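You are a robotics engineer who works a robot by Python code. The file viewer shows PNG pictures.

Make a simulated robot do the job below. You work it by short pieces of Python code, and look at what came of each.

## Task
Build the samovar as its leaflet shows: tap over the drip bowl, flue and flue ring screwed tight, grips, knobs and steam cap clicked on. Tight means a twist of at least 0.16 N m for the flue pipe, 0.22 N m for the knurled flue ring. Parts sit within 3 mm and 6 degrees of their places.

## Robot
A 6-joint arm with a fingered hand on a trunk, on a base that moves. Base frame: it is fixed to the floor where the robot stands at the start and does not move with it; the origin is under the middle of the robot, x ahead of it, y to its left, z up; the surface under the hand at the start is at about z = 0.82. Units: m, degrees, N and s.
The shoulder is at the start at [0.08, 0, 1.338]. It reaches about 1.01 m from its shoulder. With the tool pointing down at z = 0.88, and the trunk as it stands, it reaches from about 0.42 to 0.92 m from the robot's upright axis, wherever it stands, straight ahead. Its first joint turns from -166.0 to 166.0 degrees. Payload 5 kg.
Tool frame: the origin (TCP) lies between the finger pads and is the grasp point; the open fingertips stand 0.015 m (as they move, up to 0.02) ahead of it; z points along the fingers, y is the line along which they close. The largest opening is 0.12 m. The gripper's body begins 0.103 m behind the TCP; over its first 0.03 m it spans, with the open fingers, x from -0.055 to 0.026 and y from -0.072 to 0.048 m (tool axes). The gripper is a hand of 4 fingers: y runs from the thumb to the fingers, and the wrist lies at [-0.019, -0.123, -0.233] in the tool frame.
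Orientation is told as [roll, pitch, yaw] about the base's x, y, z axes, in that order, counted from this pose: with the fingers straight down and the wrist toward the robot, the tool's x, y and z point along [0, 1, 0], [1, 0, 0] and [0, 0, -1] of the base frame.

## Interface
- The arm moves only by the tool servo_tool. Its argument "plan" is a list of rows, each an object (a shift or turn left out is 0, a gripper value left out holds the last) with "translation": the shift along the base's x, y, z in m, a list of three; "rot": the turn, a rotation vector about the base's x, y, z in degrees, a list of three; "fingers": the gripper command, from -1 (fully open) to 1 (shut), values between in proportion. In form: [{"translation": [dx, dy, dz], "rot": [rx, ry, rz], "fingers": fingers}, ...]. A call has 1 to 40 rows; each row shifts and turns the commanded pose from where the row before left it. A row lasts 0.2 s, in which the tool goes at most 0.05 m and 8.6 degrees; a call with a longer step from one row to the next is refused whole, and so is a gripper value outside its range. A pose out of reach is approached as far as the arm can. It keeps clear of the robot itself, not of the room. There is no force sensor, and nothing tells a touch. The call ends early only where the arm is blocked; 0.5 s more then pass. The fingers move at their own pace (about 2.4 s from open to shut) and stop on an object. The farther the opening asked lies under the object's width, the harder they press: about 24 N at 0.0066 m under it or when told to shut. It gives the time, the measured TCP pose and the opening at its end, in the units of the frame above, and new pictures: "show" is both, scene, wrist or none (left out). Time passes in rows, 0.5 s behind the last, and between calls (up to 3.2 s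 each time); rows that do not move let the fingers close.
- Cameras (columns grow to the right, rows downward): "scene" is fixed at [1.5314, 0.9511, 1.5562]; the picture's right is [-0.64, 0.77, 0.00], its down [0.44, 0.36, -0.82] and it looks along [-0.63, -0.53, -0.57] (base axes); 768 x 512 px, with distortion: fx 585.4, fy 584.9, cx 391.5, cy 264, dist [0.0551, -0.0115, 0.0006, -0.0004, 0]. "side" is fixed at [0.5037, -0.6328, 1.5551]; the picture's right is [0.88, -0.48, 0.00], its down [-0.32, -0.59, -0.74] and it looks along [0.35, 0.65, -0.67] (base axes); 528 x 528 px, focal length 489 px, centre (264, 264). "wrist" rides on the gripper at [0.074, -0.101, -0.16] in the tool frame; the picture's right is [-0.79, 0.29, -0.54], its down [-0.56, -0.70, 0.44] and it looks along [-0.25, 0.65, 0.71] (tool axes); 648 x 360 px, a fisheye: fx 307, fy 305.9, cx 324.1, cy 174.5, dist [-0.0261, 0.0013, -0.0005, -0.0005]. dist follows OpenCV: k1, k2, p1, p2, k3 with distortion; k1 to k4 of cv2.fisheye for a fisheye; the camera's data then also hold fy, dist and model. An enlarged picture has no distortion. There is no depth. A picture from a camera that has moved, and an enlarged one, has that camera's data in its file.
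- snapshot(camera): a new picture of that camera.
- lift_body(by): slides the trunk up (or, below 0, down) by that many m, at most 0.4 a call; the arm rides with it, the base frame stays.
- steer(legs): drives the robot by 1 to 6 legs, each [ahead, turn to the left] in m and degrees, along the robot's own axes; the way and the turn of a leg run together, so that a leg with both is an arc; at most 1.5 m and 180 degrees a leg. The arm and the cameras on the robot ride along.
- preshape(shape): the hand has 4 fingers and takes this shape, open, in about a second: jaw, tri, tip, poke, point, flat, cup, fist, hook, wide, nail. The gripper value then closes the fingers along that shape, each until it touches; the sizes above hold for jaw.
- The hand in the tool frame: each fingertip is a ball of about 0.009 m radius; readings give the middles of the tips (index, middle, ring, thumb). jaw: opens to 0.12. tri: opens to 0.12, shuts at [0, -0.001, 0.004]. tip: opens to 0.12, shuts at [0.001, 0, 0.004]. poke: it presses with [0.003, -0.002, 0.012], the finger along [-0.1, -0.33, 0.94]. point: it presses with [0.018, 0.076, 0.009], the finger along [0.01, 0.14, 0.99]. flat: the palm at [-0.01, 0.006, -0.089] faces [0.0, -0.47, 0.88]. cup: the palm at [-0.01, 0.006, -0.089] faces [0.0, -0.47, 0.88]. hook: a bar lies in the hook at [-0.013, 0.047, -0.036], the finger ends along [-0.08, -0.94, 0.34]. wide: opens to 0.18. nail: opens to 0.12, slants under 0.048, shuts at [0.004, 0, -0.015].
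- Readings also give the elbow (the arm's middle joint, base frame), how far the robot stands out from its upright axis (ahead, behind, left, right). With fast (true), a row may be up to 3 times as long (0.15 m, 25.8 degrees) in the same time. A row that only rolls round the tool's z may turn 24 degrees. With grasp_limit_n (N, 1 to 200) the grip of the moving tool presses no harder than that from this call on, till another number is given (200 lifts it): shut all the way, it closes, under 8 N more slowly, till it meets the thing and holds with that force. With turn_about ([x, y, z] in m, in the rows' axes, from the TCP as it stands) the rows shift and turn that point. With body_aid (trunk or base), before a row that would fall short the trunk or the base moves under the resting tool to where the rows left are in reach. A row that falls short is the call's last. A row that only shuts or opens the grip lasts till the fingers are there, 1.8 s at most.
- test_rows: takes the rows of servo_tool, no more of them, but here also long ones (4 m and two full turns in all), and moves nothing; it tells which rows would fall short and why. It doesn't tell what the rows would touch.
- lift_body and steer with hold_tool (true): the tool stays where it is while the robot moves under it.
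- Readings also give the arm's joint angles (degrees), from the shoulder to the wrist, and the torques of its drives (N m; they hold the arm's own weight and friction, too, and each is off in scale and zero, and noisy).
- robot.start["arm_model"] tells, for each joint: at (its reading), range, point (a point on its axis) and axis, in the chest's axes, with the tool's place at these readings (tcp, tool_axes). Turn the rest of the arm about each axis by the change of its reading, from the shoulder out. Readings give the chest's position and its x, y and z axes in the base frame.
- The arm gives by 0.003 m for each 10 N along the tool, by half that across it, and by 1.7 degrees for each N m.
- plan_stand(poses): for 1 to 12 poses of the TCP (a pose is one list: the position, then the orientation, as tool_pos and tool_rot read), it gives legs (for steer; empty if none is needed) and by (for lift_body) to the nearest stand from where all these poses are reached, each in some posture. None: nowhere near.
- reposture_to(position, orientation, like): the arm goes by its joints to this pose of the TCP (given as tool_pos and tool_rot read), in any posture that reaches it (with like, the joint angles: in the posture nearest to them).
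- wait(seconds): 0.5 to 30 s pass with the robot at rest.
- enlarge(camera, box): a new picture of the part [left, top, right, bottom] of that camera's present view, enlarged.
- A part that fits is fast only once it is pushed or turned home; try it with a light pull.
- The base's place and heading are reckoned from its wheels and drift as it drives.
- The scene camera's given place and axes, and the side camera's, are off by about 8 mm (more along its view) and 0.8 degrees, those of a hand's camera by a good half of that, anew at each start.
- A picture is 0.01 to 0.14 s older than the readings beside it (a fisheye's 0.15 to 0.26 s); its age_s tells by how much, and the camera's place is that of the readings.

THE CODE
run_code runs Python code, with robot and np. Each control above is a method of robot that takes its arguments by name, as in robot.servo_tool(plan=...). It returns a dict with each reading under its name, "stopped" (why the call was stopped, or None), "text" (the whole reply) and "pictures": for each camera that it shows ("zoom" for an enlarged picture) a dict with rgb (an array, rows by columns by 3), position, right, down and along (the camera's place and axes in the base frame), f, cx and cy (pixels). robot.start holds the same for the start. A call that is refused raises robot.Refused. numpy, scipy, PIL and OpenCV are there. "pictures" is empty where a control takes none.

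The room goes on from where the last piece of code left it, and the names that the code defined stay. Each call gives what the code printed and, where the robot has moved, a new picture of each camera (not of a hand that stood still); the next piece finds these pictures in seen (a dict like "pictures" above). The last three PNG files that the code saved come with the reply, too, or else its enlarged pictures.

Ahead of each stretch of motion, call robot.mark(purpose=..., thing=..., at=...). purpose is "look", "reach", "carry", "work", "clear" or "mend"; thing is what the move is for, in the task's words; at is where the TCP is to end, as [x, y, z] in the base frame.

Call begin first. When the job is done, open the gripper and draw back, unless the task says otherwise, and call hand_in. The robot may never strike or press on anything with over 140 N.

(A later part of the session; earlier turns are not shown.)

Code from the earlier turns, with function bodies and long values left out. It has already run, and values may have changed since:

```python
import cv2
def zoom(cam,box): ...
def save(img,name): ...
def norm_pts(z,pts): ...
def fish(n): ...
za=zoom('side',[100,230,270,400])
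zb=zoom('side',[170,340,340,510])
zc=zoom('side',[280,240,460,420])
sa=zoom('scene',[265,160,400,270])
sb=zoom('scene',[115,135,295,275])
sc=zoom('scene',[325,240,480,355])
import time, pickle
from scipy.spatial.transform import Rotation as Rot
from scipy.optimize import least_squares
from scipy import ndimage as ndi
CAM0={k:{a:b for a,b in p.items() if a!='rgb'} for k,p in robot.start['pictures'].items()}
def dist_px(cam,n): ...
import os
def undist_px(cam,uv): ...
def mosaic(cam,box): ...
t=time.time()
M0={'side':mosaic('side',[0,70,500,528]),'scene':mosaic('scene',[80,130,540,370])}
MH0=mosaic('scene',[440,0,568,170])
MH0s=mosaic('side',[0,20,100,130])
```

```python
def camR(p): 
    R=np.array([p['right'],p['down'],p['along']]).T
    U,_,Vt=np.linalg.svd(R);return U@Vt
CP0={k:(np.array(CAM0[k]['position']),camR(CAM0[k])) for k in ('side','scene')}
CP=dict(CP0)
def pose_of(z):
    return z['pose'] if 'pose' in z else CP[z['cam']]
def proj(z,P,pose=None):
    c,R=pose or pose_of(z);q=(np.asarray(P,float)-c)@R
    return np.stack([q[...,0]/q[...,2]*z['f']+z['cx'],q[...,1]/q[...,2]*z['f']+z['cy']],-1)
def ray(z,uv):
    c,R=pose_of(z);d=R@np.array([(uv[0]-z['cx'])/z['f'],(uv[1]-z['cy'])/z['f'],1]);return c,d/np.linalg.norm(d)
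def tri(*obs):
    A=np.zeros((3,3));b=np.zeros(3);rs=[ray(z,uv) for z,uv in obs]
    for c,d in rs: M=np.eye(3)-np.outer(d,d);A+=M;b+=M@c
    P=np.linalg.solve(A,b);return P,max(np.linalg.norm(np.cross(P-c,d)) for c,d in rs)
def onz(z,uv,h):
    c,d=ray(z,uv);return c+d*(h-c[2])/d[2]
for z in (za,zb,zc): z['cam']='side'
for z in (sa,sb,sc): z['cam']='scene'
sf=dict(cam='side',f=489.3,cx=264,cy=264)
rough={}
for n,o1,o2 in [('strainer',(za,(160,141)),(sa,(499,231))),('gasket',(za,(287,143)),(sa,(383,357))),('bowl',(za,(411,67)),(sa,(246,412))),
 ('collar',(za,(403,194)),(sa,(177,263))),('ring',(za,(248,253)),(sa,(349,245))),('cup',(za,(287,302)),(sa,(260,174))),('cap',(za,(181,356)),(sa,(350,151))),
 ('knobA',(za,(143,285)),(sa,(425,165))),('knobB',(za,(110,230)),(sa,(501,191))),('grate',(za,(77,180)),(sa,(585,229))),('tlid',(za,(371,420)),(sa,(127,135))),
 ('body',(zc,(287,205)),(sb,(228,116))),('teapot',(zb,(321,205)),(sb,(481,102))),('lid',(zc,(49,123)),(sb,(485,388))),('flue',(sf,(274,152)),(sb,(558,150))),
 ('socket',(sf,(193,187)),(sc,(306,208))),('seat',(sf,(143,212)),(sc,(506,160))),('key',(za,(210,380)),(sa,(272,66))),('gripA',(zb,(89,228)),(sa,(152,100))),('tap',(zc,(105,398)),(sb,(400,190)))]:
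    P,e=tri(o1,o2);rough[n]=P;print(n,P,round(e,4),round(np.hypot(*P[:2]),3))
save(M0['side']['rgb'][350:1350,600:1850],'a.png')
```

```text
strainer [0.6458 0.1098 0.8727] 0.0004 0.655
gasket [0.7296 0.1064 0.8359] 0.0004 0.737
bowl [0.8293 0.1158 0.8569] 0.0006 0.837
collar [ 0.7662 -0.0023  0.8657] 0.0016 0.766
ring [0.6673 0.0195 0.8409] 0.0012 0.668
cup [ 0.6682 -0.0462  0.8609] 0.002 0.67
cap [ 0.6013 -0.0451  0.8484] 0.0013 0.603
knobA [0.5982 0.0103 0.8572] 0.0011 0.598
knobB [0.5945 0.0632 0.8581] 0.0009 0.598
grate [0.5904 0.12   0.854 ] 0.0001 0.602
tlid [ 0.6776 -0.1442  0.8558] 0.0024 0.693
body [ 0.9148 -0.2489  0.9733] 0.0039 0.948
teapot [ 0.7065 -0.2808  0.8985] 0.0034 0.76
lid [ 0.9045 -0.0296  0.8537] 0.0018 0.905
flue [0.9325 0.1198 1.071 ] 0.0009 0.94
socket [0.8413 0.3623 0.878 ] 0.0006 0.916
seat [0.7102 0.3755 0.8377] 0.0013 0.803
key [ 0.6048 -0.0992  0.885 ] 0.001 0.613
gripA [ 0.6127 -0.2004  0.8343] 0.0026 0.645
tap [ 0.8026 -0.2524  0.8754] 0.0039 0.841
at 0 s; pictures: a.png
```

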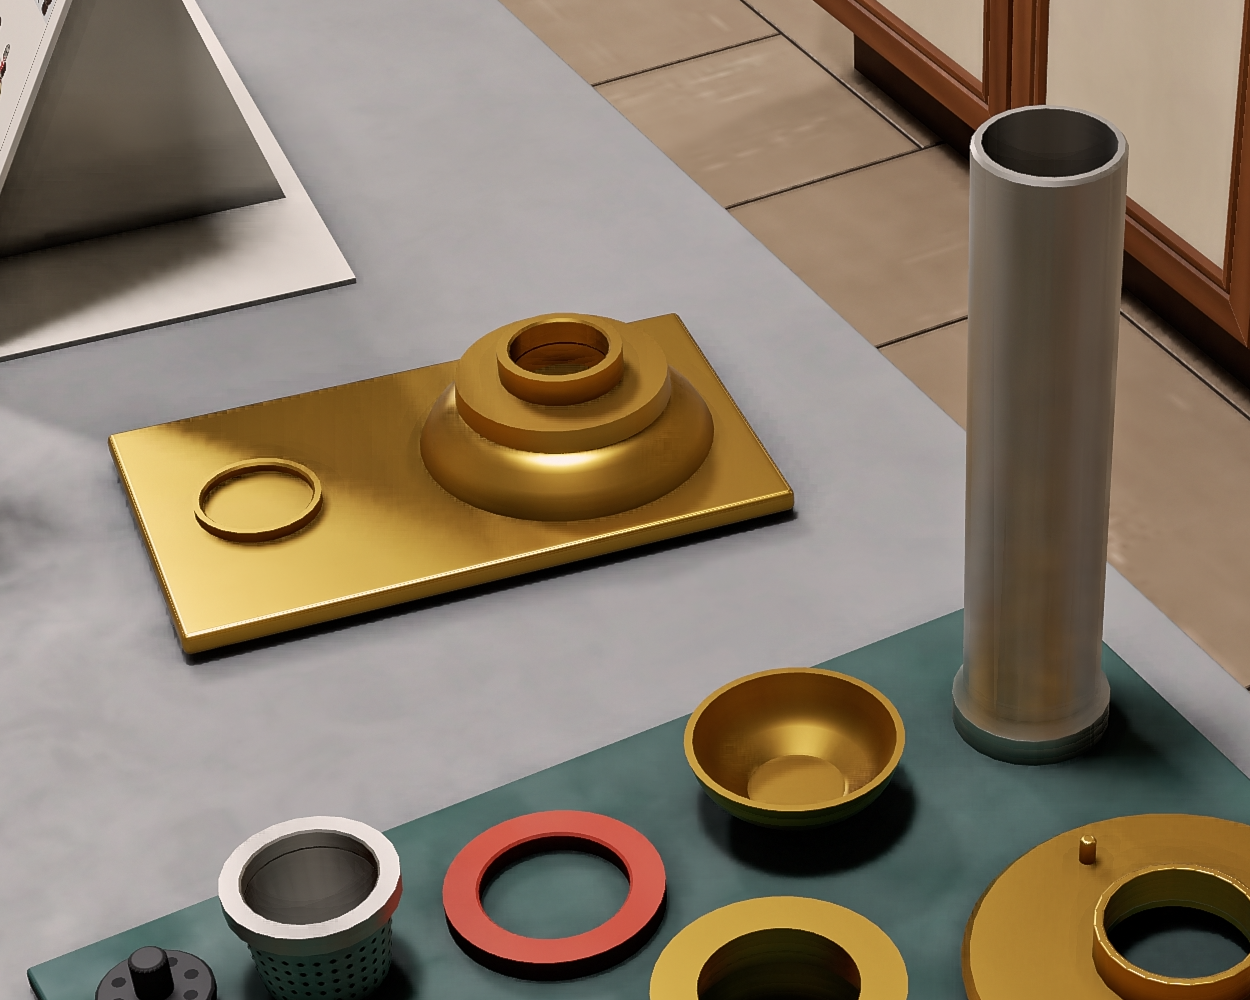

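```python
def basis(n):
    n=np.array(n,float);n/=np.linalg.norm(n);a=np.array([1.,0,0]);a=a-n*(a@n)
    if np.linalg.norm(a)<.3: a=np.array([0,0,1.])-n*n[2]
    a/=np.linalg.norm(a);return a,np.cross(n,a),n
def circ(c,r,n=(0,0,1),ang=None):
    a,b,_=basis(n);ang=np.linspace(0,2*np.pi,120,endpoint=False) if ang is None else ang
    return np.array(c)+r*(np.cos(ang)[:,None]*a+np.sin(ang)[:,None]*b)
def smooth(z,s=0.8):
    if 'sm' not in z: z['sm']=cv2.GaussianBlur(np.sqrt(z['rgb'].astype(np.float32)*255),(0,0),s)
    return z['sm']
def samp(img,uv):
    sh=uv.shape[:-1];u=(uv.reshape(-1,2)-.5).astype(np.float32);n=len(u);m=int(np.ceil(n/1000))*1000
    u=np.r_[u,np.zeros((m-n,2),np.float32)].reshape(-1,1000,2)
    o=cv2.remap(img,u[...,0],u[...,1],cv2.INTER_LINEAR,borderMode=cv2.BORDER_REPLICATE)
    return o.reshape(m,-1)[:n].reshape(sh+(-1,))
def curve(z,c,r,n=(0,0,1),ang=None):
    ang=np.linspace(0,2*np.pi,120,endpoint=False) if ang is None else ang
    p=proj(z,circ(c,r,n,ang));t=proj(z,circ(c,r,n,ang+1e-3))-p;t/=np.linalg.norm(t,axis=1)[:,None]
    return p,np.c_[t[:,1],-t[:,0]]
def gmag(z,p,nr):
    im=smooth(z);return np.linalg.norm(samp(im,p+nr*.8)-samp(im,p-nr*.8),axis=-1)
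def seek(z,c,rs,n=(0,0,1),rng=12,dr=0.002,ang=None,cap=25):
    # common image shift, radii searched one by one
    sh=np.stack(np.meshgrid(np.arange(-rng,rng+.1,1),np.arange(-rng,rng+.1,1)),-1).reshape(-1,2)
    tot=0;best=[]
    for r in rs:
        rr=np.arange(r-dr,r+dr+1e-9,0.00025);S=[]
        for q in rr:
            p,nr=curve(z,c,q,n,ang if ang is not None else np.linspace(0,2*np.pi,60,endpoint=False))
            S.append(np.minimum(gmag(z,p[None]+sh[:,None],nr[None]),cap).mean(1))
        S=np.array(S);tot=tot+S.max(0);best.append(rr[S.argmax(0)])
    i=tot.argmax();return sh[i],[b[i] for b in best],tot[i]/len(rs)
def edges(z,c,r,n=(0,0,1),shift=(0,0),w=2.5,ang=None,thr=6):
    p,nr=curve(z,c,r,n,ang);p=p+np.array(shift);s=np.arange(-w,w+.01,.25)
    g=gmag(z,p[:,None]+nr[:,None]*s[None,:,None],nr[:,None])
    g=ndi.gaussian_filter1d(g,1.5,axis=1,mode='nearest')
    i=g.argmax(1);ok=(i>0)&(i<len(s)-1)&(g.max(1)>thr);ii=np.clip(i,1,len(s)-2);k=np.arange(len(p))
    a,b,d=g[k,ii-1],g[k,ii],g[k,ii+1];off=np.clip(.5*(a-d)/np.minimum(a-2*b+d,-1e-6),-1,1)
    q=p+nr*(s[ii]+off*.25)[:,None];H_,W_=z['rgb'].shape[:2]
    ok&=(q[:,0]>2)&(q[:,0]<W_-2)&(q[:,1]>2)&(q[:,1]<H_-2)
    return q[ok]
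def cres(z,uv,c,r,n=(0,0,1),pose=None):
    # pixel distance of points to the projected circle
    cc,R=pose or pose_of(z);a,b,n=basis(n)
    K=np.array([[z['f'],0,z['cx']],[0,z['f'],z['cy']],[0,0,1]])
    Hh=K@R.T@np.c_[a,b,np.array(c)-cc];Hi=np.linalg.inv(Hh)
    w=np.c_[uv,np.ones(len(uv))]@Hi.T;xy=w[:,:2]/w[:,2:];rho=np.linalg.norm(xy,axis=1);u=xy/rho[:,None]
    J=(Hi[None,:2,:2]-xy[:,:,None]*Hi[None,2:3,:2])/w[:,2,None,None]
    g=np.einsum('ni,nij->nj',u,J);return (rho-r)/np.linalg.norm(g,axis=1)
def crop(z,P,half,out=400,draw=(),pts=()):
    cc,R=pose_of(z);u=proj(z,P);d=(np.array(P)-cc)@R[:,2];h=half*z['f']/d;s=out/(2*h)
    A=np.array([[s,0,-(u[0]-h)*s+.5*s-.5],[0,s,-(u[1]-h)*s+.5*s-.5]])
    im=cv2.warpAffine(z['rgb'],A,(out,out),flags=cv2.INTER_CUBIC)
    for k,C in enumerate(draw):
        q=(proj(z,np.atleast_2d(C))-(u-h))*s-.5;col=[(0,255,0),(255,0,255),(0,255,255),(255,255,255)][k%4]
        for x in q: cv2.circle(im,(int(x[0]*16),int(x[1]*16)),12 if len(q)>30 else 28,col,-1,cv2.LINE_AA,4)
    for x in pts:
        x=(x-(u-h))*s-.5;cv2.circle(im,(int(x[0]*16),int(x[1]*16)),10,(0,255,0),-1,cv2.LINE_AA,4)
    return im
def grid(ims,nc):
    ims=list(ims)
    while len(ims)%nc: ims.append(np.zeros_like(ims[0]))
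    return np.vstack([np.hstack(ims[i:i+nc]) for i in range(0,len(ims),nc)])
spec={'strainer':[.031,.023],'gasket':[.038,.026],'bowl':[.0405,.0375],'collar':[.042,.026],'cup':[.020,.0165],'body':[.074,.069],'teapot':[.031,.0265],'flue':[.021],'socket':[.025,.0205],'seat':[.0255]}
E0={};ims=[]
for n,rs in spec.items():
    for cam in ('side','scene'):
        z=M0[cam];sh,rr,sc_=seek(z,rough[n],rs,rng=16,dr=0.0015 if n in('bowl','cup') else 0.0022)
        E0[n,cam]=[edges(z,rough[n],r,shift=sh) for r in rr];print(n,cam,sh,np.round(rr,5),round(sc_,1),[len(e) for e in E0[n,cam]])
        ims.append(crop(z,rough[n],rs[0]*1.3,300,pts=np.vstack(E0[n,cam])))
save(grid(ims,4),'a.png')
```

```text
strainer side [ 1. -6.] [0.0303 0.0233] 25.0 [120, 110]
strainer scene [1. 1.] [0.0301 0.0223] 21.7 [101, 120]
gasket side [ 1. -2.] [0.0396 0.0276] 25.0 [120, 94]
gasket scene [1. 0.] [0.0388 0.0263] 24.7 [120, 120]
bowl side [ 3. -2.] [0.0403 0.0372] 24.0 [119, 119]
bowl scene [2. 0.] [0.0398 0.0367] 23.5 [118, 112]
collar side [6. 2.] [0.0425 0.0268] 25.0 [120, 120]
collar scene [ 3. -4.] [0.0413 0.0266] 22.6 [96, 120]
cup side [6. 2.] [0.0203 0.0175] 24.8 [120, 119]
cup scene [3. 1.] [0.0198 0.0165] 24.4 [117, 120]
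body side [ 13. -13.] [0.0721 0.0678] 20.2 [108, 109]
body scene [12. -1.] [0.0718 0.0675] 23.3 [112, 120]
teapot side [15. -2.] [0.0303 0.0266] 25.0 [120, 120]
teapot scene [ 9. -2.] [0.0298 0.0258] 24.6 [81, 120]
flue side [8. 0.] [0.0226] 25.0 [120]
flue scene [ 2. -2.] [0.0223] 24.3 [104]
socket side [ 0. -5.] [0.0258 0.0205] 21.4 [88, 110]
socket scene [-2.  8.] [0.0258 0.0215] 19.4 [118, 110]
seat side [3. 9.] [0.0248] 23.9 [78]
seat scene [-1.  7.] [0.0233] 20.4 [102]
at 0 s; pictures: a.png
```

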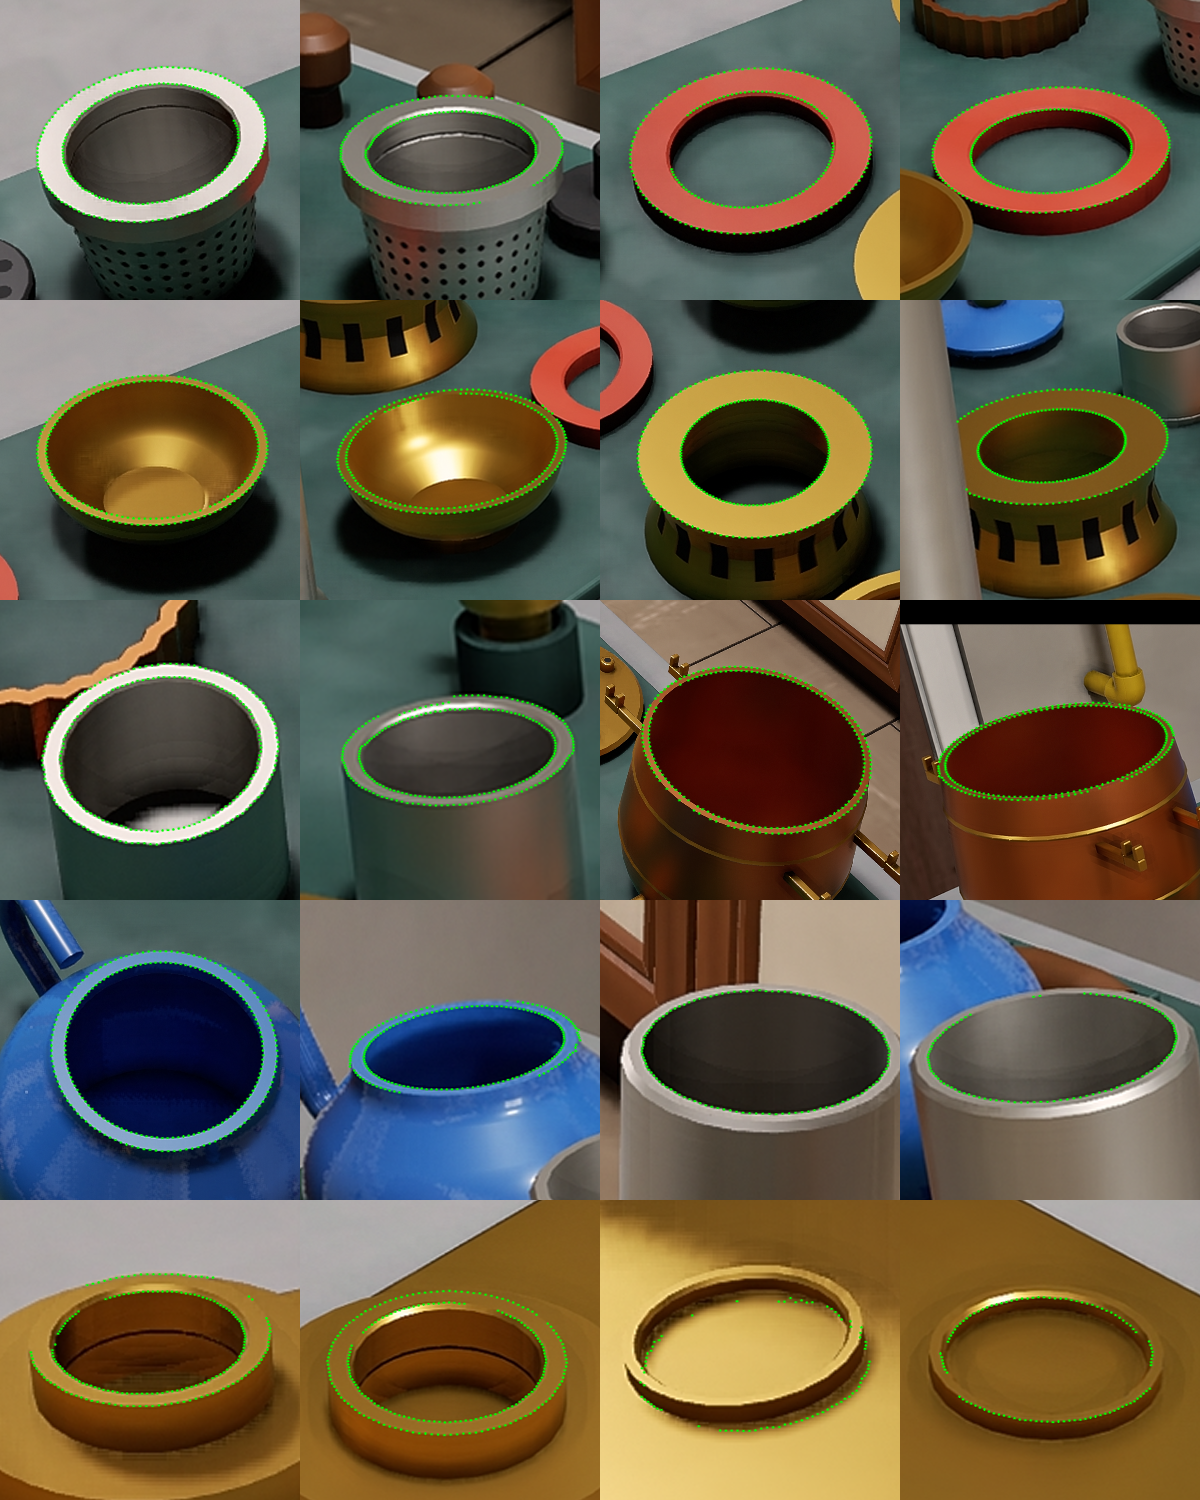

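```python
AM=robot.start['arm_model'];print(AM['tool_axes'])
IDX=[0,1,3,4,5,6]
Q0=np.array(AM['at']);PT=np.array(AM['point']);AX=np.array(AM['axis']);RG=np.array(AM['range'])
R0=np.array([[0,1,0],[1,0,0],[0,0,-1.]]).T
def rodr(a,t):
    a=a/np.linalg.norm(a);K=np.array([[0,-a[2],a[1]],[a[2],0,-a[0]],[-a[1],a[0],0]]);return np.eye(3)+np.sin(t)*K+(1-np.cos(t))*K@K
def fk(q,full=False):
    R=np.eye(3);t=np.zeros(3);ps=[];axs=[]
    for i in IDX:
        ps.append(R@PT[i]+t);axs.append(R@AX[i])
        Ri=rodr(AX[i],np.radians(q[i]-Q0[i]));t=t+R@(PT[i]-Ri@PT[i]);R=R@Ri
    p=R@np.array(AM['tcp'])+t;Rt=R@np.array(AM['tool_axes']).T
    return (p,Rt,np.array(ps),np.array(axs)) if full else (p,Rt)
def Rtool(rpy): return Rot.from_euler('xyz',rpy,degrees=True).as_matrix()@R0
def rpy_of(R): return Rot.from_matrix(R@R0.T).as_euler('xyz',degrees=True)
def ik(p,R,q,it=40):
    q=np.array(q,float)
    for _ in range(it):
        pp,RR,ps,axs=fk(q,True);e=np.r_[p-pp,.3*Rot.from_matrix(R@RR.T).as_rotvec()]
        if np.linalg.norm(e)<1e-5:break
        J=np.r_[np.cross(axs,pp-ps).T,.3*axs.T];d=J.T@np.linalg.solve(J@J.T+1e-5*np.eye(6),e)
        d*=min(1,.3/np.abs(d).max());q[IDX]+=np.degrees(d)
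    return q,np.linalg.norm(e)
def okq(q,m=1): return all(RG[i,0]+m<=q[i]<=RG[i,1]-m for i in IDX)
print(fk([0,0,0,0,0,0,0],True))
def yawrange(P,base,hz,pitch=0):
    p=np.array(P)-np.array([base[0],base[1],hz]);az=np.degrees(np.arctan2(p[1],p[0]-.08))
    out=[];q=np.array([-az,60,0,60,0,-70,0.]);qs={}
    for sgn in (1,-1):
        qq=q.copy()
        for y in range(0,181,10):
            yw=round(az/10)*10+sgn*y
            q2,e=ik(p,Rtool([0,pitch,yw]),qq,25)
            if e<1e-3:
                qq=q2
                if okq(q2): out.append(yw)
            elif y>0: break
    out=sorted(set(out));seg=[]
    for y in out:
        if seg and y-seg[-1][1]<=10: seg[-1][1]=y
        else: seg.append([y,y])
    return seg
pts={'grate':(0.59,0.12,.85),'cap':(.6,-.045,.845),'grip':(.61,-.3,.84),'body':(.915,-.25,.96),'flue':(.93,.12,1.05),'lid':(.905,-.03,.85),'sock':(.84,.36,.89),'top':(.84,.36,1.10),'high':(.84,.36,1.28)}
for base in ((0,0),(.1,0),(.18,0)):
  for hz in (1.338,1.45,1.55):
    print(base,hz,{k:yawrange(P,base,hz) for k,P in pts.items()})
```

```text
[[0.0, 1.0, 0.0005], [1.0, 0.0, 0.0], [0.0, 0.0005, -1.0]]
(array([ 0.0379,  0.0194, -1.0069]), array([[ 0.0001,  0.7987, -0.6017],
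       [ 1.    , -0.    ,  0.0002],
       [ 0.0001, -0.6017, -0.7987]]), array([[ 0.0799, -0.0002,  0.1051],
       [ 0.0799, -0.0002,  0.0001],
       [ 0.1186, -0.0001, -0.407 ],
       [ 0.0799, -0.0001, -0.5157],
       [ 0.0799, -0.0001, -0.7468],
       [ 0.08  , -0.    , -0.8168]]), array([[ 0.0001,  0.0002, -1.    ],
       [-0.    , -1.0001, -0.0001],
       [-0.    , -1.0001, -0.0001],
       [ 0.0001,  0.0001, -1.    ],
       [-0.0001, -1.    , -0.0001],
       [ 0.0001,  0.0001, -1.    ]]))
(0, 0) 1.338 {'grate': [[-60, 100]], 'cap': [[-80, 80]], 'grip': [[-170, -170], [-130, 90]], 'body': [], 'flue': [[-20, 20]], 'lid': [[-20, 0]], 'sock': [[10, 20]], 'top': [[-20, 50]], 'high': [[0, 40]]}
(0, 0) 1.45 {'grate': [[-100, 180]], 'cap': [[-120, 160]], 'grip': [[-140, 60]], 'body': [], 'flue': [], 'lid': [], 'sock': [], 'top': [[-10, 50]], 'high': [[-20, 50]]}
(0, 0) 1.55 {'grate': [[-110, 120]], 'cap': [[-120, 100]], 'grip': [[-100, 30]], 'body': [], 'flue': [], 'lid': [], 'sock': [], 'top': [[10, 20]], 'high': [[-20, 50]]}
(0.1, 0) 1.338 {'grate': [[-50, 90]], 'cap': [[-70, 60]], 'grip': [[-120, 50]], 'body': [[-90, 30]], 'flue': [[-80, 80]], 'lid': [[-80, 60]], 'sock': [[-50, 90]], 'top': [[-60, 100]], 'high': [[-50, 90]]}
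(0.1, 0) 1.45 {'grate': [[-80, 120]], 'cap': [[-100, 100]], 'grip': [[-200, -190], [-160, 130]], 'body': [[-70, 20]], 'flue': [[-70, 70]], 'lid': [[-60, 40]], 'sock': [[-20, 60]], 'top': [[-60, 100]], 'high': [[-60, 100]]}
(0.1, 0) 1.55 {'grate': [[-140, 180]], 'cap': [[-170, 160]], 'grip': [[-150, 60]], 'body': [[-40, -10]], 'flue': [[-50, 50]], 'lid': [], 'sock': [], 'top': [[-50, 90]], 'high': [[-60, 100]]}
(0.18, 0) 1.338 {'grate': [[-40, 80]], 'cap': [[-70, 50]], 'grip': [[-110, 40]], 'body': [[-130, 70]], 'flue': [[-60, 100], [120, 120]], 'lid': [[-120, 100]], 'sock': [[-70, 120]], 'top': [[-20, 100]], 'high': []}
(0.18, 0) 1.45 {'grate': [[-70, 110]], 'cap': [[-100, 80]], 'grip': [[-140, 70]], 'body': [[-110, 50]], 'flue': [[-100, 110]], 'lid': [[-100, 70]], 'sock': [[-50, 100]], 'top': [[-50, 130]], 'high': [[10, 80]]}
(0.18, 0) 1.55 {'grate': [[-100, 150]], 'cap': [[-130, 130]], 'grip': [[-200, 110]], 'body': [[-90, 30]], 'flue': [[-90, 90]], 'lid': [[-60, 40]], 'sock': [[-30, 70]], 'top': [[-70, 120]], 'high': [[-30, 110], [140, 140]]}
at 0 s; pictures: none, as the robot has not moved
```

```python
print('table near edge',[onz(sf,u,.82) for u in ((4,120),(60,281),(160,528))])
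print('base corner',[onz(sf,(45,515),h) for h in (.1,.2,.3,.4)])
scf=dict(cam='scene',f=585.4,cx=0,cy=0)
def us(uv): return undist_px('scene',uv)*585.4
print('leaflet top right',tri((sf,(128,82)),(scf,us((496,209)))), 'base corner',tri((sf,(159,175)),(scf,us((470,340)))))
def ledges(z,A,B,w=10,n=60,thr=10):
    a,b=proj(z,A),proj(z,B);t=(b-a)/np.linalg.norm(b-a);nr=np.array([t[1],-t[0]]);p=a+np.linspace(0,1,n)[:,None]*(b-a)
    s=np.arange(-w,w+.01,.25);g=gmag(z,p[:,None]+nr*s[None,:,None],nr);return p+nr*s[g.argmax(1)][:,None]
mc={'a':onz(sf,(105,289),.828),'b':onz(sf,(453,396),.828),'c':onz(scf,us((277,303)),.828),'a2':onz(scf,us((398,219)),.828),'b2':onz(scf,us((112,223)),.828)}
print(mc)
ims=[crop(M0['side'],mc['a'],.02,300),crop(M0['scene'],mc['a2'],.02,300),crop(M0['side'],mc['b'],.02,300),crop(M0['scene'],mc['b2'],.02,300)]
save(grid(ims,4),'a.png')
save(MH0s['rgb'],'b.png')
```

```text
table near edge [array([0.4709, 1.1213, 0.82  ]), array([0.4778, 0.2439, 0.82  ]), array([ 0.4996, -0.3338,  0.82  ])]
base corner [array([0.221 , 0.1466, 0.1   ]), array([0.2405, 0.0931, 0.2   ]), array([0.2599, 0.0395, 0.3   ]), array([ 0.2793, -0.0141,  0.4   ])]
leaflet top right (array([0.7735, 0.547 , 1.0886]), np.float64(0.003554778327678444)) base corner (array([0.8089, 0.5427, 0.8231]), np.float64(0.0020109435451135236))
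{'a': array([0.5561, 0.1647, 0.828 ]), 'b': array([ 1.0104, -0.3743,  0.828 ]), 'c': array([0.97  , 0.1881, 0.828 ]), 'a2': array([0.5579, 0.1634, 0.828 ]), 'b2': array([ 1.0144, -0.3529,  0.828 ])}
at 0 s; pictures: a.png, b.png
```

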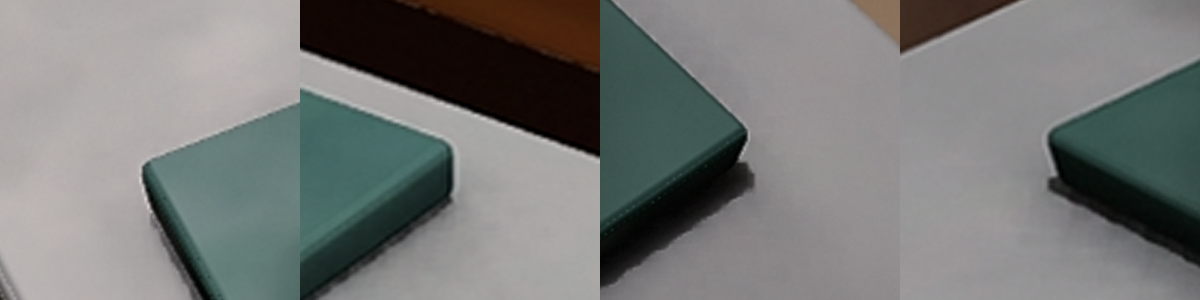

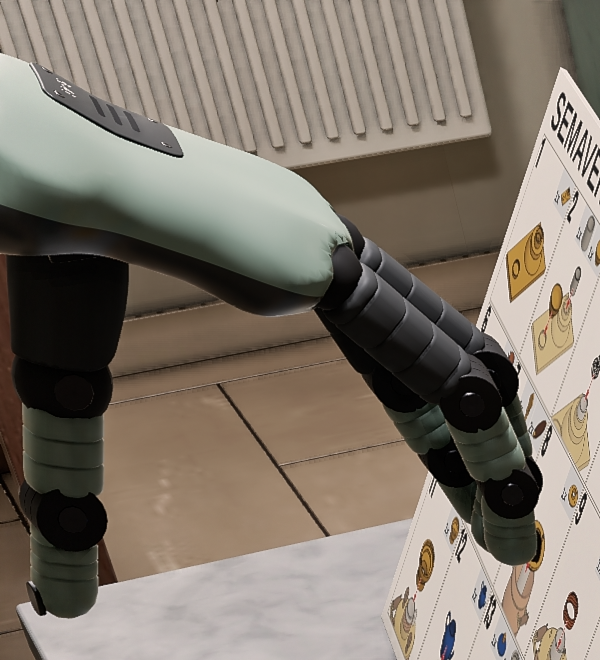

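```python
def campose(cam,v):
    c,R=CP0[cam];return c+R@v[:3],R@Rot.from_rotvec(v[3:]).as_matrix()
SC={ 'strainer':[.0302,.0228],'gasket':[.039,.027],'bowl':[.04,.037],'collar':[.042,.0267],'cup':[.02,.017],'body':[.072,.0677],'teapot':[.03,.0262],'flue':[.0224],'socket':[.0258]}
def bundle0():
    x0=[0]*12;ix={}
    for n,rs in SC.items(): ix[n]=len(x0);x0+=list(rough[n])+list(rs)
    def f(x):
        ps={'side':campose('side',x[:6]),'scene':campose('scene',x[6:12])}
        r=[x[:12]/np.array([.006,.006,.012,.01,.01,.01]*2)]
        for n,rs in SC.items():
            i=ix[n]
            for cam in ps:
                for k in range(len(rs)):
                    d=cres(M0[cam],E0[n,cam][k],x[i:i+3],x[i+3+k],pose=ps[cam])
                    r.append(np.sign(d)*np.sqrt(np.log1p((d/.5)**2))*.4)
        return np.concatenate(r)
    s=least_squares(f,np.array(x0,float),x_scale=1e-3);return s,ix
s,ix=bundle0()
print(s.x[:3],np.degrees(s.x[3:6]),s.x[6:9],np.degrees(s.x[9:12]))
CP={'side':campose('side',s.x[:6]),'scene':campose('scene',s.x[6:12])}
for n,rs in SC.items():
    i=ix[n];rough[n]=s.x[i:i+3].copy();SC[n]=list(s.x[i+3:i+3+len(rs)])
    for cam in CP: E0[n,cam]=[edges(M0[cam],rough[n],r,w=2) for r in SC[n]]
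s,ix=bundle0()
print(s.x[:3],np.degrees(s.x[3:6]),s.x[6:9],np.degrees(s.x[9:12]))
CP={'side':campose('side',s.x[:6]),'scene':campose('scene',s.x[6:12])}
for n,rs in SC.items():
    i=ix[n];rough[n]=s.x[i:i+3].copy();SC[n]=list(s.x[i+3:i+3+len(rs)])
    print(n,rough[n],np.round(SC[n],4),[round(float(np.median(np.abs(cres(M0[c],E0[n,c][0],rough[n],SC[n][0])))),2) for c in CP])
for hz in (1.37,1.41,1.45):
    print(hz,{k:yawrange(P,(.13,0),hz) for k,P in pts.items()})
```

```text
[-0.0009  0.0012  0.0044] [-0.0511  0.7316 -0.5403] [-0.001  -0.0013 -0.0045] [-0.1071 -0.5919  0.0686]
[-0.0009  0.0012  0.0046] [-0.0418  0.7314 -0.5361] [-0.001  -0.0014 -0.0047] [-0.1135 -0.5902  0.0688]
strainer [0.6572 0.0999 0.8733] [0.0299 0.0232] [0.15, 0.15]
gasket [0.7403 0.0958 0.8363] [0.0391 0.0274] [0.15, 0.09]
bowl [0.8398 0.106  0.8573] [0.04   0.0369] [0.16, 0.12]
collar [ 0.7763 -0.0139  0.8673] [0.042  0.0266] [0.1, 0.14]
cup [ 0.6794 -0.0568  0.8613] [0.02   0.0171] [0.16, 0.16]
body [ 0.9262 -0.2537  0.9775] [0.0719 0.0678] [0.17, 0.09]
teapot [ 0.7182 -0.2889  0.9014] [0.03   0.0263] [0.1, 0.07]
flue [0.9399 0.1083 1.0714] [0.0223] [0.16, 0.12]
socket [0.8526 0.3544 0.8763] [0.0258] [0.1, 0.11]
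1.37 {'grate': [[-50, 90]], 'cap': [[-80, 70]], 'grip': [[-120, 50]], 'body': [[-100, 40]], 'flue': [[-90, 90]], 'lid': [[-90, 70]], 'sock': [[-50, 90]], 'top': [[-70, 110]], 'high': [[-10, 110]]}
1.41 {'grate': [[-60, 100]], 'cap': [[-90, 80]], 'grip': [[-130, 70]], 'body': [[-100, 40]], 'flue': [[-80, 90]], 'lid': [[-80, 60]], 'sock': [[-50, 90]], 'top': [[-70, 110]], 'high': [[-20, 110]]}
1.45 {'grate': [[-70, 110]], 'cap': [[-100, 90]], 'grip': [[-150, 100]], 'body': [[-90, 30]], 'flue': [[-80, 80]], 'lid': [[-70, 50]], 'sock': [[-40, 80]], 'top': [[-70, 110]], 'high': [[-30, 110]]}
at 0 s; pictures: none, as the robot has not moved
```

```python
st=robot.start;Tp=np.array(st['tool_pos']);TR=Rtool(st['tool_rot']);tips=np.array(st['fingertips'])@TR.T+Tp
print(tips)
print('thumb',tri((MH0,(463,767)),(MH0s,(66,585))),'ring',tri((MH0,(141,866)),(MH0s,(512,535))))
print(proj(MH0,tips),proj(MH0s,tips))
Pp,e=tri((MH0,(380,350)),(MH0s,(107,108)));print(Pp,e,(Pp-Tp)@TR)
save(grid([crop(MH0,Pp,.03,500),crop(MH0s,Pp,.03,500)],2),'a.png')
```

```text
[[0.6465 0.427  1.1058]
 [0.6475 0.4043 1.1047]
 [0.648  0.3829 1.1102]
 [0.51   0.4181 1.1083]]
thumb (array([0.5076, 0.4144, 1.1055]), np.float64(0.00017282869288670754)) ring (array([0.6472, 0.3795, 1.1077]), np.float64(0.0012566775822047491))
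[[271.1347 906.9942]
 [207.8501 892.4099]
 [151.7489 859.1526]
 [470.1363 763.3881]] [[481.5641 490.3831]
 [500.7868 517.7126]
 [513.384  526.2584]
 [ 69.7709 571.6365]]
[0.5629 0.3984 1.2531] 0.0002492411400714608 [-0.02   -0.0158 -0.1434]
at 0 s; pictures: a.png
```

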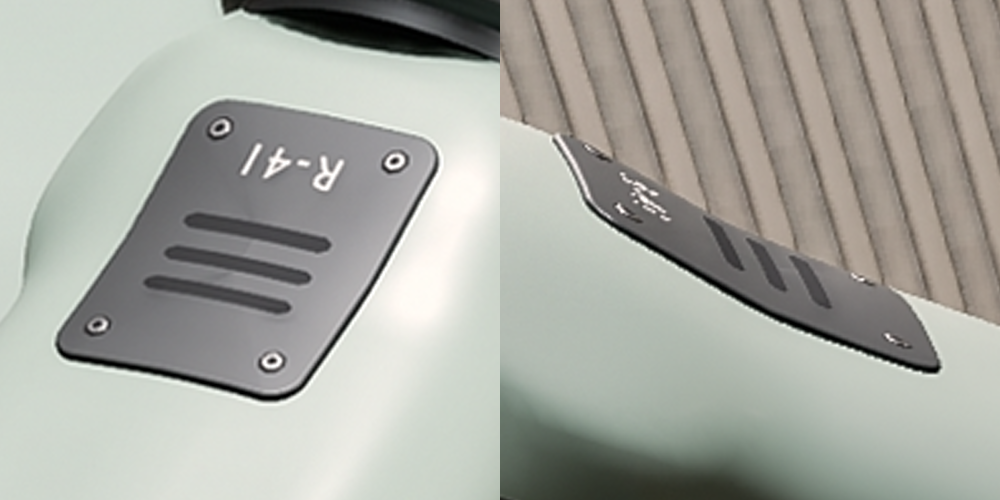

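```python
def uncrop(z,P,half,out,uv):
    cc,R=pose_of(z);u=proj(z,P);d=(np.array(P)-cc)@R[:,2];h=half*z['f']/d;s=out/(2*h)
    return np.array(uv,float)/s+(u-h)
scr_sc=uncrop(MH0,Pp,.03,500,[(219,128),(395,161),(97,325),(272,361)])+0.1
scr_si=uncrop(MH0s,Pp,.03,500,[(127,213),(96,151),(396,339),(360,279)])
SCR=np.array([(tri((MH0,a),(MH0s,b))[0]+np.array([.0016,.0035,.0026])-Tp)@TR for a,b in zip(scr_sc,scr_si)]);print(SCR)
LOG=[]
def rd(r,pr=True):
    global last
    last=r;LOG.append({k:v for k,v in r.items() if k not in('pictures','text')})
    if pr: print('t',r['t'],'pos',r['tool_pos'],'rot',r['tool_rot'],'open',r['opening'],'stop',r['stopped'],'\n q',r['joint angles'],'tau',r['joint torques'],'chest',r['chest position'],'\n tips',r['fingertips'])
    return r
robot.mark(purpose='reach',thing='ash cup',at=[0.68,-0.054,0.86])
r=rd(robot.steer(legs=[[0.13,0]]));print(r['text'])
r=rd(robot.lift_body(by=0.07))
r=rd(robot.preshape(shape='tri'));print(r['text'])
```

```text
[[-0.0295 -0.0268 -0.1555]
 [-0.0052 -0.0269 -0.1557]
 [-0.0293 -0.002  -0.1376]
 [-0.0052 -0.0023 -0.1377]]
t 1.9 pos [0.7092, 0.4167, 1.1101] rot [0.0, 0.0, -0.2] open 0.1196 stop None 
 q [-46.6, 46.6, 0.0, 98.5, -28.8, -114.7, 27.3] tau [-0.23, 34.82, 0.4, 7.39, -0.78, 1.1, 0.11] chest [0.1288, 0.0008, 1.3378] 
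 tips [[0.0085, 0.0675, 0.004], [-0.0142, 0.0685, 0.0051], [-0.0356, 0.0689, -0.0004], [-0.0002, -0.069, 0.0013]]
t: 1.9
tool_pos: [0.7092, 0.4167, 1.1101]
tool_rot: [0.0, 0.0, -0.2]
opening: 0.1196
shape: jaw
fingertips: [[0.0085, 0.0675, 0.004], [-0.0142, 0.0685, 0.0051], [-0.0356, 0.0689, -0.0004], [-0.0002, -0.069, 0.0013]]
joint angles: [-46.6, 46.6, 0.0, 98.5, -28.8, -114.7, 27.3]
joint torques: [-0.23, 34.82, 0.4, 7.39, -0.78, 1.1, 0.11]
elbow: [0.4329, 0.2336, 1.0852]
trunk travel left (down, up): [-0.617, 0.223]
robot x, y, heading: [0.1305, -0.001, -0.3]
stands out: [0.67, 0.296, 0.509, 0.338]
chest position: [0.1288, 0.0008, 1.3378]
chest axes: [[1.0, -0.0032, 0.0009], [0.0032, 1.0, -0.0001], [-0.0009, 0.0001, 1.0]]
t 3.4 pos [0.7108, 0.4168, 1.1792] rot [0.0, 0.0, -0.2] open 0.1196 stop None 
 q [-46.7, 46.6, 0.0, 98.5, -28.8, -114.8, 27.3] tau [-0.51, 35.69, 0.96, 6.68, -0.74, 1.02, 0.05] chest [0.1301, 0.0006, 1.4069] 
 tips [[0.0085, 0.0675, 0.004], [-0.0142, 0.0685, 0.0051], [-0.0356, 0.0689, -0.0004], [-0.0002, -0.069, 0.0013]]
t 4.3 pos [0.7104, 0.4172, 1.1791] rot [0.0, 0.0, -0.2] open 0.1186 stop None 
 q [-46.7, 46.7, 0.0, 98.5, -28.8, -114.8, 27.2] tau [0.05, 35.15, 0.52, 6.62, -0.66, 1.11, 0.06] chest [0.1296, 0.0003, 1.407] 
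 tips [[0.0105, 0.0681, 0.0035], [-0.0108, 0.0685, 0.005], [-0.0327, -0.0082, -0.0629], [0.0004, -0.0697, 0.0025]]
t: 4.3
tool_pos: [0.7104, 0.4172, 1.1791]
tool_rot: [0.0, 0.0, -0.2]
opening: 0.1186
shape: tri
fingertips: [[0.0105, 0.0681, 0.0035], [-0.0108, 0.0685, 0.005], [-0.0327, -0.0082, -0.0629], [0.0004, -0.0697, 0.0025]]
joint angles: [-46.7, 46.7, 0.0, 98.5, -28.8, -114.8, 27.2]
joint torques: [0.05, 35.15, 0.52, 6.62, -0.66, 1.11, 0.06]
elbow: [0.4332, 0.2343, 1.1535]
trunk travel left (down, up): [-0.687, 0.153]
robot x, y, heading: [0.1305, -0.001, -0.3]
stands out: [0.671, 0.296, 0.509, 0.338]
chest position: [0.1296, 0.0003, 1.407]
chest axes: [[1.0, -0.0032, 0.0], [0.0032, 1.0, -0.0001], [0.0, 0.0001, 1.0]]
at 4 s; pictures: scene, wrist, side
```

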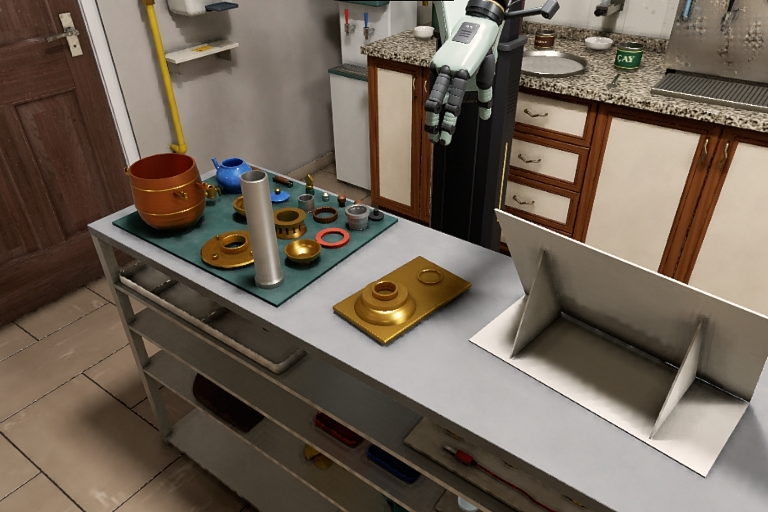

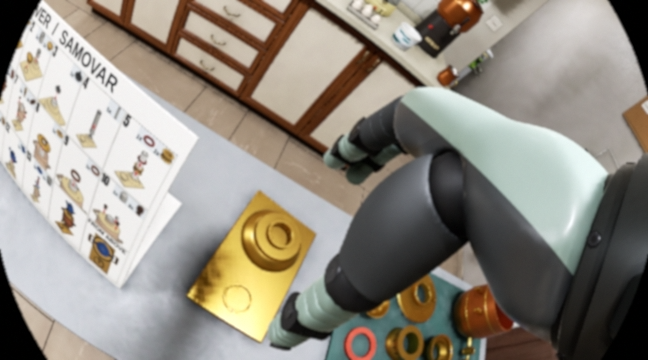

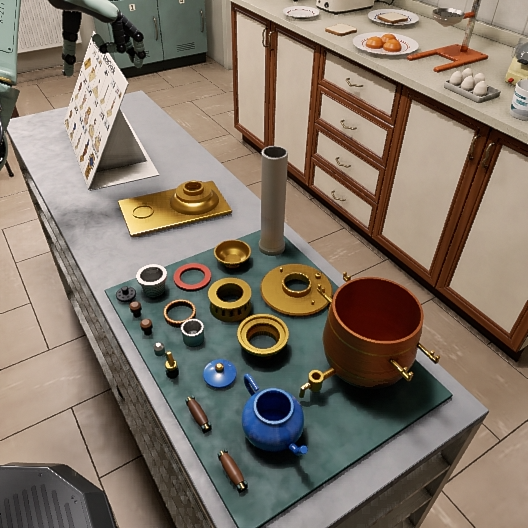

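```python
def view(cam,P,k=1.0):
    tw,th={'side':(88,88),'scene':(128,85)}[cam];Wd,Hd={'side':(528,528),'scene':(768,512)}[cam]
    tw=int(tw*k);th=int(th*k)
    c,R=CP[cam];q=(np.array(P)-c)@R;u=dist_px(cam,q[:2]/q[2])
    x=int(np.clip(u[0]-tw/2,0,Wd-tw));y=int(np.clip(u[1]-th/2,0,Hd-th))
    z=zoom(cam,[x,y,x+tw,y+th]);z['cam']=cam;return z
def views(P,k=1.0): return [view('side',P,k),view('scene',P,k)]
def mpose(r=None):
    r=r or last;return np.array(r['tool_pos']),Rtool(r['tool_rot'])
PLx=SCR[1]+SCR[3]-SCR[0]-SCR[2];PLx/=np.linalg.norm(PLx);PLy=SCR[2]+SCR[3]-SCR[0]-SCR[1];PLy-=PLx*(PLy@PLx);PLy/=np.linalg.norm(PLy);PLn=np.cross(PLx,PLy)
if PLn[2]>0: PLn=-PLn
def patch(z,T,c,hx,hy,res=.0002):
    X,Y=np.meshgrid(np.arange(-hx,hx+res/2,res),np.arange(-hy,hy+res/2,res))
    P=(c+X[...,None]*PLx+Y[...,None]*PLy)@T[1].T+T[0]
    return samp(z['rgb'].astype(np.float32),proj(z,P)).mean(-1).astype(np.float32)
def subpk(m):
    j,i=np.unravel_index(m.argmax(),m.shape);o=[i,j]
    if 0<i<m.shape[1]-1 and 0<j<m.shape[0]-1:
        o=[i+.5*(m[j,i-1]-m[j,i+1])/(m[j,i-1]-2*m[j,i]+m[j,i+1]),j+.5*(m[j-1,i]-m[j+1,i])/(m[j-1,i]-2*m[j,i]+m[j+1,i])]
    return np.array(o)-(np.array(m.shape[::-1])-1)/2,m.max()
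T00=(np.array(robot.start['tool_pos'])-np.array([.0016,.0035,.0026]),Rtool(robot.start['tool_rot']))
hp=lambda a,s=8:a-cv2.GaussianBlur(a,(0,0),s)
PREF=hp(patch(MH0,T00,SCR.mean(0),.0146,.0176))
xx=np.hypot(*np.meshgrid(np.arange(-10,11),np.arange(-10,11)))*.2
SREF=(np.exp(-((xx-.85)/.35)**2)-.8*np.exp(-(xx/.45)**2)-.35*np.exp(-((xx-1.6)/.3)**2)).astype(np.float32)
def screws(z,T):
    c=SCR.mean(0);vd=pose_of(z)[0]-(T[1]@c+T[0]);cs=(T[1]@PLn)@vd/np.linalg.norm(vd)
    if cs<.3: return {},cs,0
    o,m=subpk(cv2.matchTemplate(hp(patch(z,T,c,.0146+.012,.0176+.012)),PREF,cv2.TM_CCOEFF_NORMED))
    if m<.3: return {},cs,m
    d=(o[0]*PLx+o[1]*PLy)*.0002;out={}
    for k in range(4):
        o,mm=subpk(cv2.matchTemplate(patch(z,T,SCR[k]+d,.003,.003),SREF,cv2.TM_CCOEFF_NORMED))
        if mm>.45 and np.abs(o).max()<4.9: out[k]=proj(z,T[1]@(SCR[k]+d+(o[0]*PLx+o[1]*PLy)*.0002)+T[0])
    return out,cs,m
HO=[];cmd=None
def handobs(free=True,pr=True):
    T=mpose();P=T[1]@SCR.mean(0)+T[0];rec=dict(T=T,cmd=None if cmd is None else (cmd[0].copy(),cmd[1].copy()),q=last['joint angles'],chest=last['chest position'],obs=[],free=free);ims=[]
    for cam in ('side','scene'):
        vd=CP[cam][0]-P
        if (T[1]@PLn)@vd/np.linalg.norm(vd)<.3: continue
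        z=view(cam,P);o,cs,m=screws(z,T)
        for k,u in o.items(): rec['obs'].append((cam,k,(u-[z['cx'],z['cy']])/z['f']))
        if pr: print(' hand',cam,'cos',round(cs,2),'m',round(float(m),2),len(o),'off mm',np.round(np.mean([u-proj(z,T[1]@SCR[k]+T[0]) for k,u in o.items()],0)*np.linalg.norm(vd)/z['f']*1e3,2) if o else None)
        ims.append(crop(z,P,.028,300,pts=list(o.values())))
    HO.append(rec);return ims
ims=handobs();save(grid(ims,2),'a.png')
cmd=[np.array(last['tool_pos'])*0+np.array([.7106,.4170,1.17915]),Rtool([0,0,-.2])]
def fcmd(o): return float(np.clip(1-o/.06,-1,1))
GR=[-1.0]
def rows_to(wps,v=.04,w=7.5,grip=None,slow_end=True,start=None):
    # wps: list of (pos, R or None); corners are rounded; the pace eases in and out
    p0,Ra=start or cmd;P=[p0];Rs=[Ra]
    for p,R in wps: P.append(np.array(p,float));Rs.append(Rs[-1] if R is None else R)
    rv=[Rot.from_matrix(Rs[i+1]@Rs[i].T).as_rotvec() for i in range(len(wps))]
    L=np.array([max(np.linalg.norm(P[i+1]-P[i])/v,np.degrees(np.linalg.norm(rv[i]))/w,1e-6) for i in range(len(wps))]);S=np.r_[0,np.cumsum(L)]
    n=max(1,int(np.ceil(S[-1]+(1.2 if S[-1]>1.5 else 0)-1e-6)));wt=np.ones(n)
    if n>=3 and S[-1]>1.5: wt[0]=.5;wt[-1]=.3 if slow_end else .5
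    s=np.cumsum(wt)/wt.sum()*S[-1];rows=[];pp,RR=p0,Ra
    for k,x in enumerate(s):
        i=min(np.searchsorted(S,x-1e-9)-1,len(wps)-1);i=max(i,0);a=min(1,(x-S[i])/L[i])
        p=P[i]+a*(P[i+1]-P[i]);R=Rot.from_rotvec(rv[i]*a).as_matrix()@Rs[i]
        row={'translation':[float(t) for t in p-pp],'rot':[float(t) for t in np.degrees(Rot.from_matrix(R@RR.T).as_rotvec())]}
        if grip is not None: row['fingers']=fcmd(grip)
        rows.append(row);pp,RR=p,R
    return rows,[pp,RR]
def test(rows):
    r=robot.test_rows(plan=rows);return r['text']
def run(rows,end,pr=True,**kw):
    global cmd
    r=rd(robot.servo_tool(plan=rows,**kw),pr);cmd=[end[0].copy(),end[1].copy()];T=mpose();LOG[-1]['cmd']=(cmd[0].copy(),cmd[1].copy())
    print(' meas-cmd mm',np.round((T[0]-cmd[0])*1e3,1),'deg',np.round(np.degrees(Rot.from_matrix(T[1]@cmd[1].T).as_rotvec()),2),r['stopped'] or '')
    if 'short' in r['text']: print(r['text'][:400])
    return r
def go(wps,v=.04,w=7.5,grip=None,pr=True,**kw):
    rows,end=rows_to(wps,v,w,grip);return run(rows,end,pr,**kw)
rows,end=rows_to([((0.69,0.1,1.03),Rtool([0,0,-25])),((0.681,-0.054,0.93),Rtool([0,0,-35]))],grip=.06)
print(len(rows),test(rows))
```

```text
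hand scene cos 0.66 m 0.92 4 off mm [-0.48  1.01]
15 would fall short: row 2, 4 (row 2: joint 5 at its end (1 is at the shoulder); short by 0.029 m and 2.0 degrees; another posture of the arm reaches the last pose; with body_aid the robot looks for a place from which the rows are in reach)
fingertips at the last pose, as now bent (base frame): [[0.743, -0.085, 0.926], [0.731, -0.103, 0.925], [0.655, -0.077, 0.993], [0.624, -0.014, 0.928]]
at 4 s; pictures: scene, wrist, side, a.png
```

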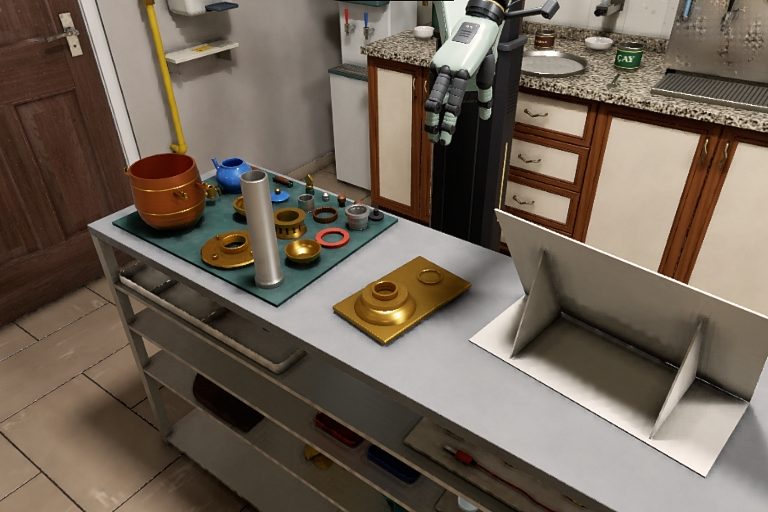

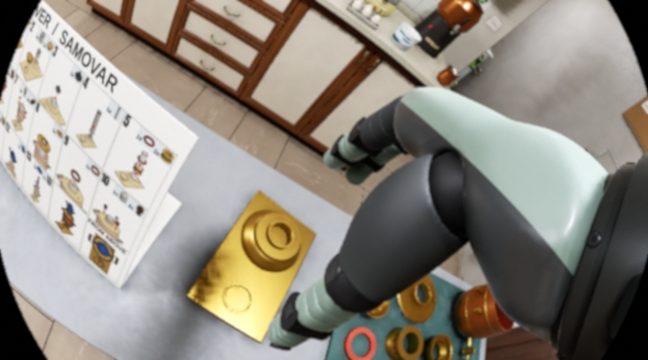

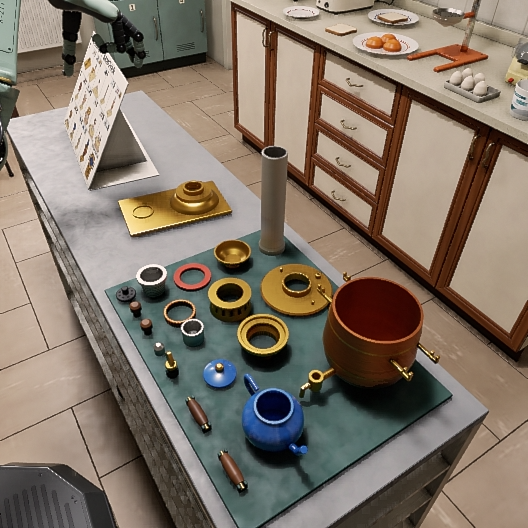

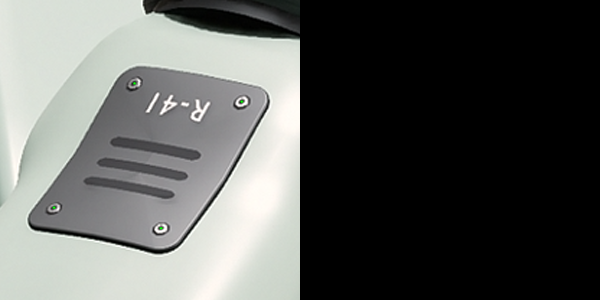

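```python
def chest():
    L=LOG[-3:];h=np.radians(-.2);return np.array([.1305,-.001,last['chest position'][2]]),Rot.from_rotvec([0,0,h]).as_matrix()
def check(rows,start=None,q=None,dz=0,pr=True):
    p,R=[a.copy() for a in (start or cmd)];q=np.array(last['joint angles'] if q is None else q,float);c,Rc=chest();c=c+[0,0,dz];Q=[];E=[]
    for r in rows:
        p=p+r.get('translation',[0,0,0]);R=Rot.from_rotvec(r.get('rot',[0,0,0]),degrees=True).as_matrix()@R
        q,e=ik(Rc.T@(p-c),Rc.T@R,q);Q.append(q.copy());E.append(e)
    Q=np.array(Q)
    if pr: print(len(rows),'rows; qmin',Q.min(0)[IDX].round(),'qmax',Q.max(0)[IDX].round(),'step',np.abs(np.diff(Q,axis=0)).max().round() if len(Q)>1 else 0,'err',round(max(E),4),'OK' if all(okq(x,.3) for x in Q) and max(E)<5e-4 else 'BAD')
    return Q
rows,end=rows_to([((0.745,0.33,1.08),Rtool([0,0,-3])),((0.72,0.1,0.98),Rtool([0,0,-20])),((0.681,-0.054,0.93),Rtool([0,0,-35]))],grip=.06)
check(rows)
def prof(name,c,half,rz,out=500,zc=None):
    C=np.array([c[0],c[1],zc if zc is not None else np.mean([z for r,z in rz])])
    return [crop(M0[cam],C,half,out,draw=[circ([c[0],c[1],z],r,ang=np.linspace(0,2*np.pi,48)) for r,z in rz]) for cam in ('side','scene')]
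ims=prof('cup',rough['cup'],.035,[(.02,.8613),(.02,.829)])+prof('s',rough['socket'],.07,[(.0258,.8763),(.0258,.8643),(.043,.8643),(.06,.8335)])+prof('bowl',rough['bowl'],.05,[(.04,.8573),(.022,.829)])
save(grid(ims,2),'a.png')
```

```text
16 rows; qmin [ -46.    3.   99.  -28. -114.   27.] qmax [ -1.  45. 122. -20. -93.  29.] step 4.0 err 0.0 OK
at 4 s; pictures: a.png
```

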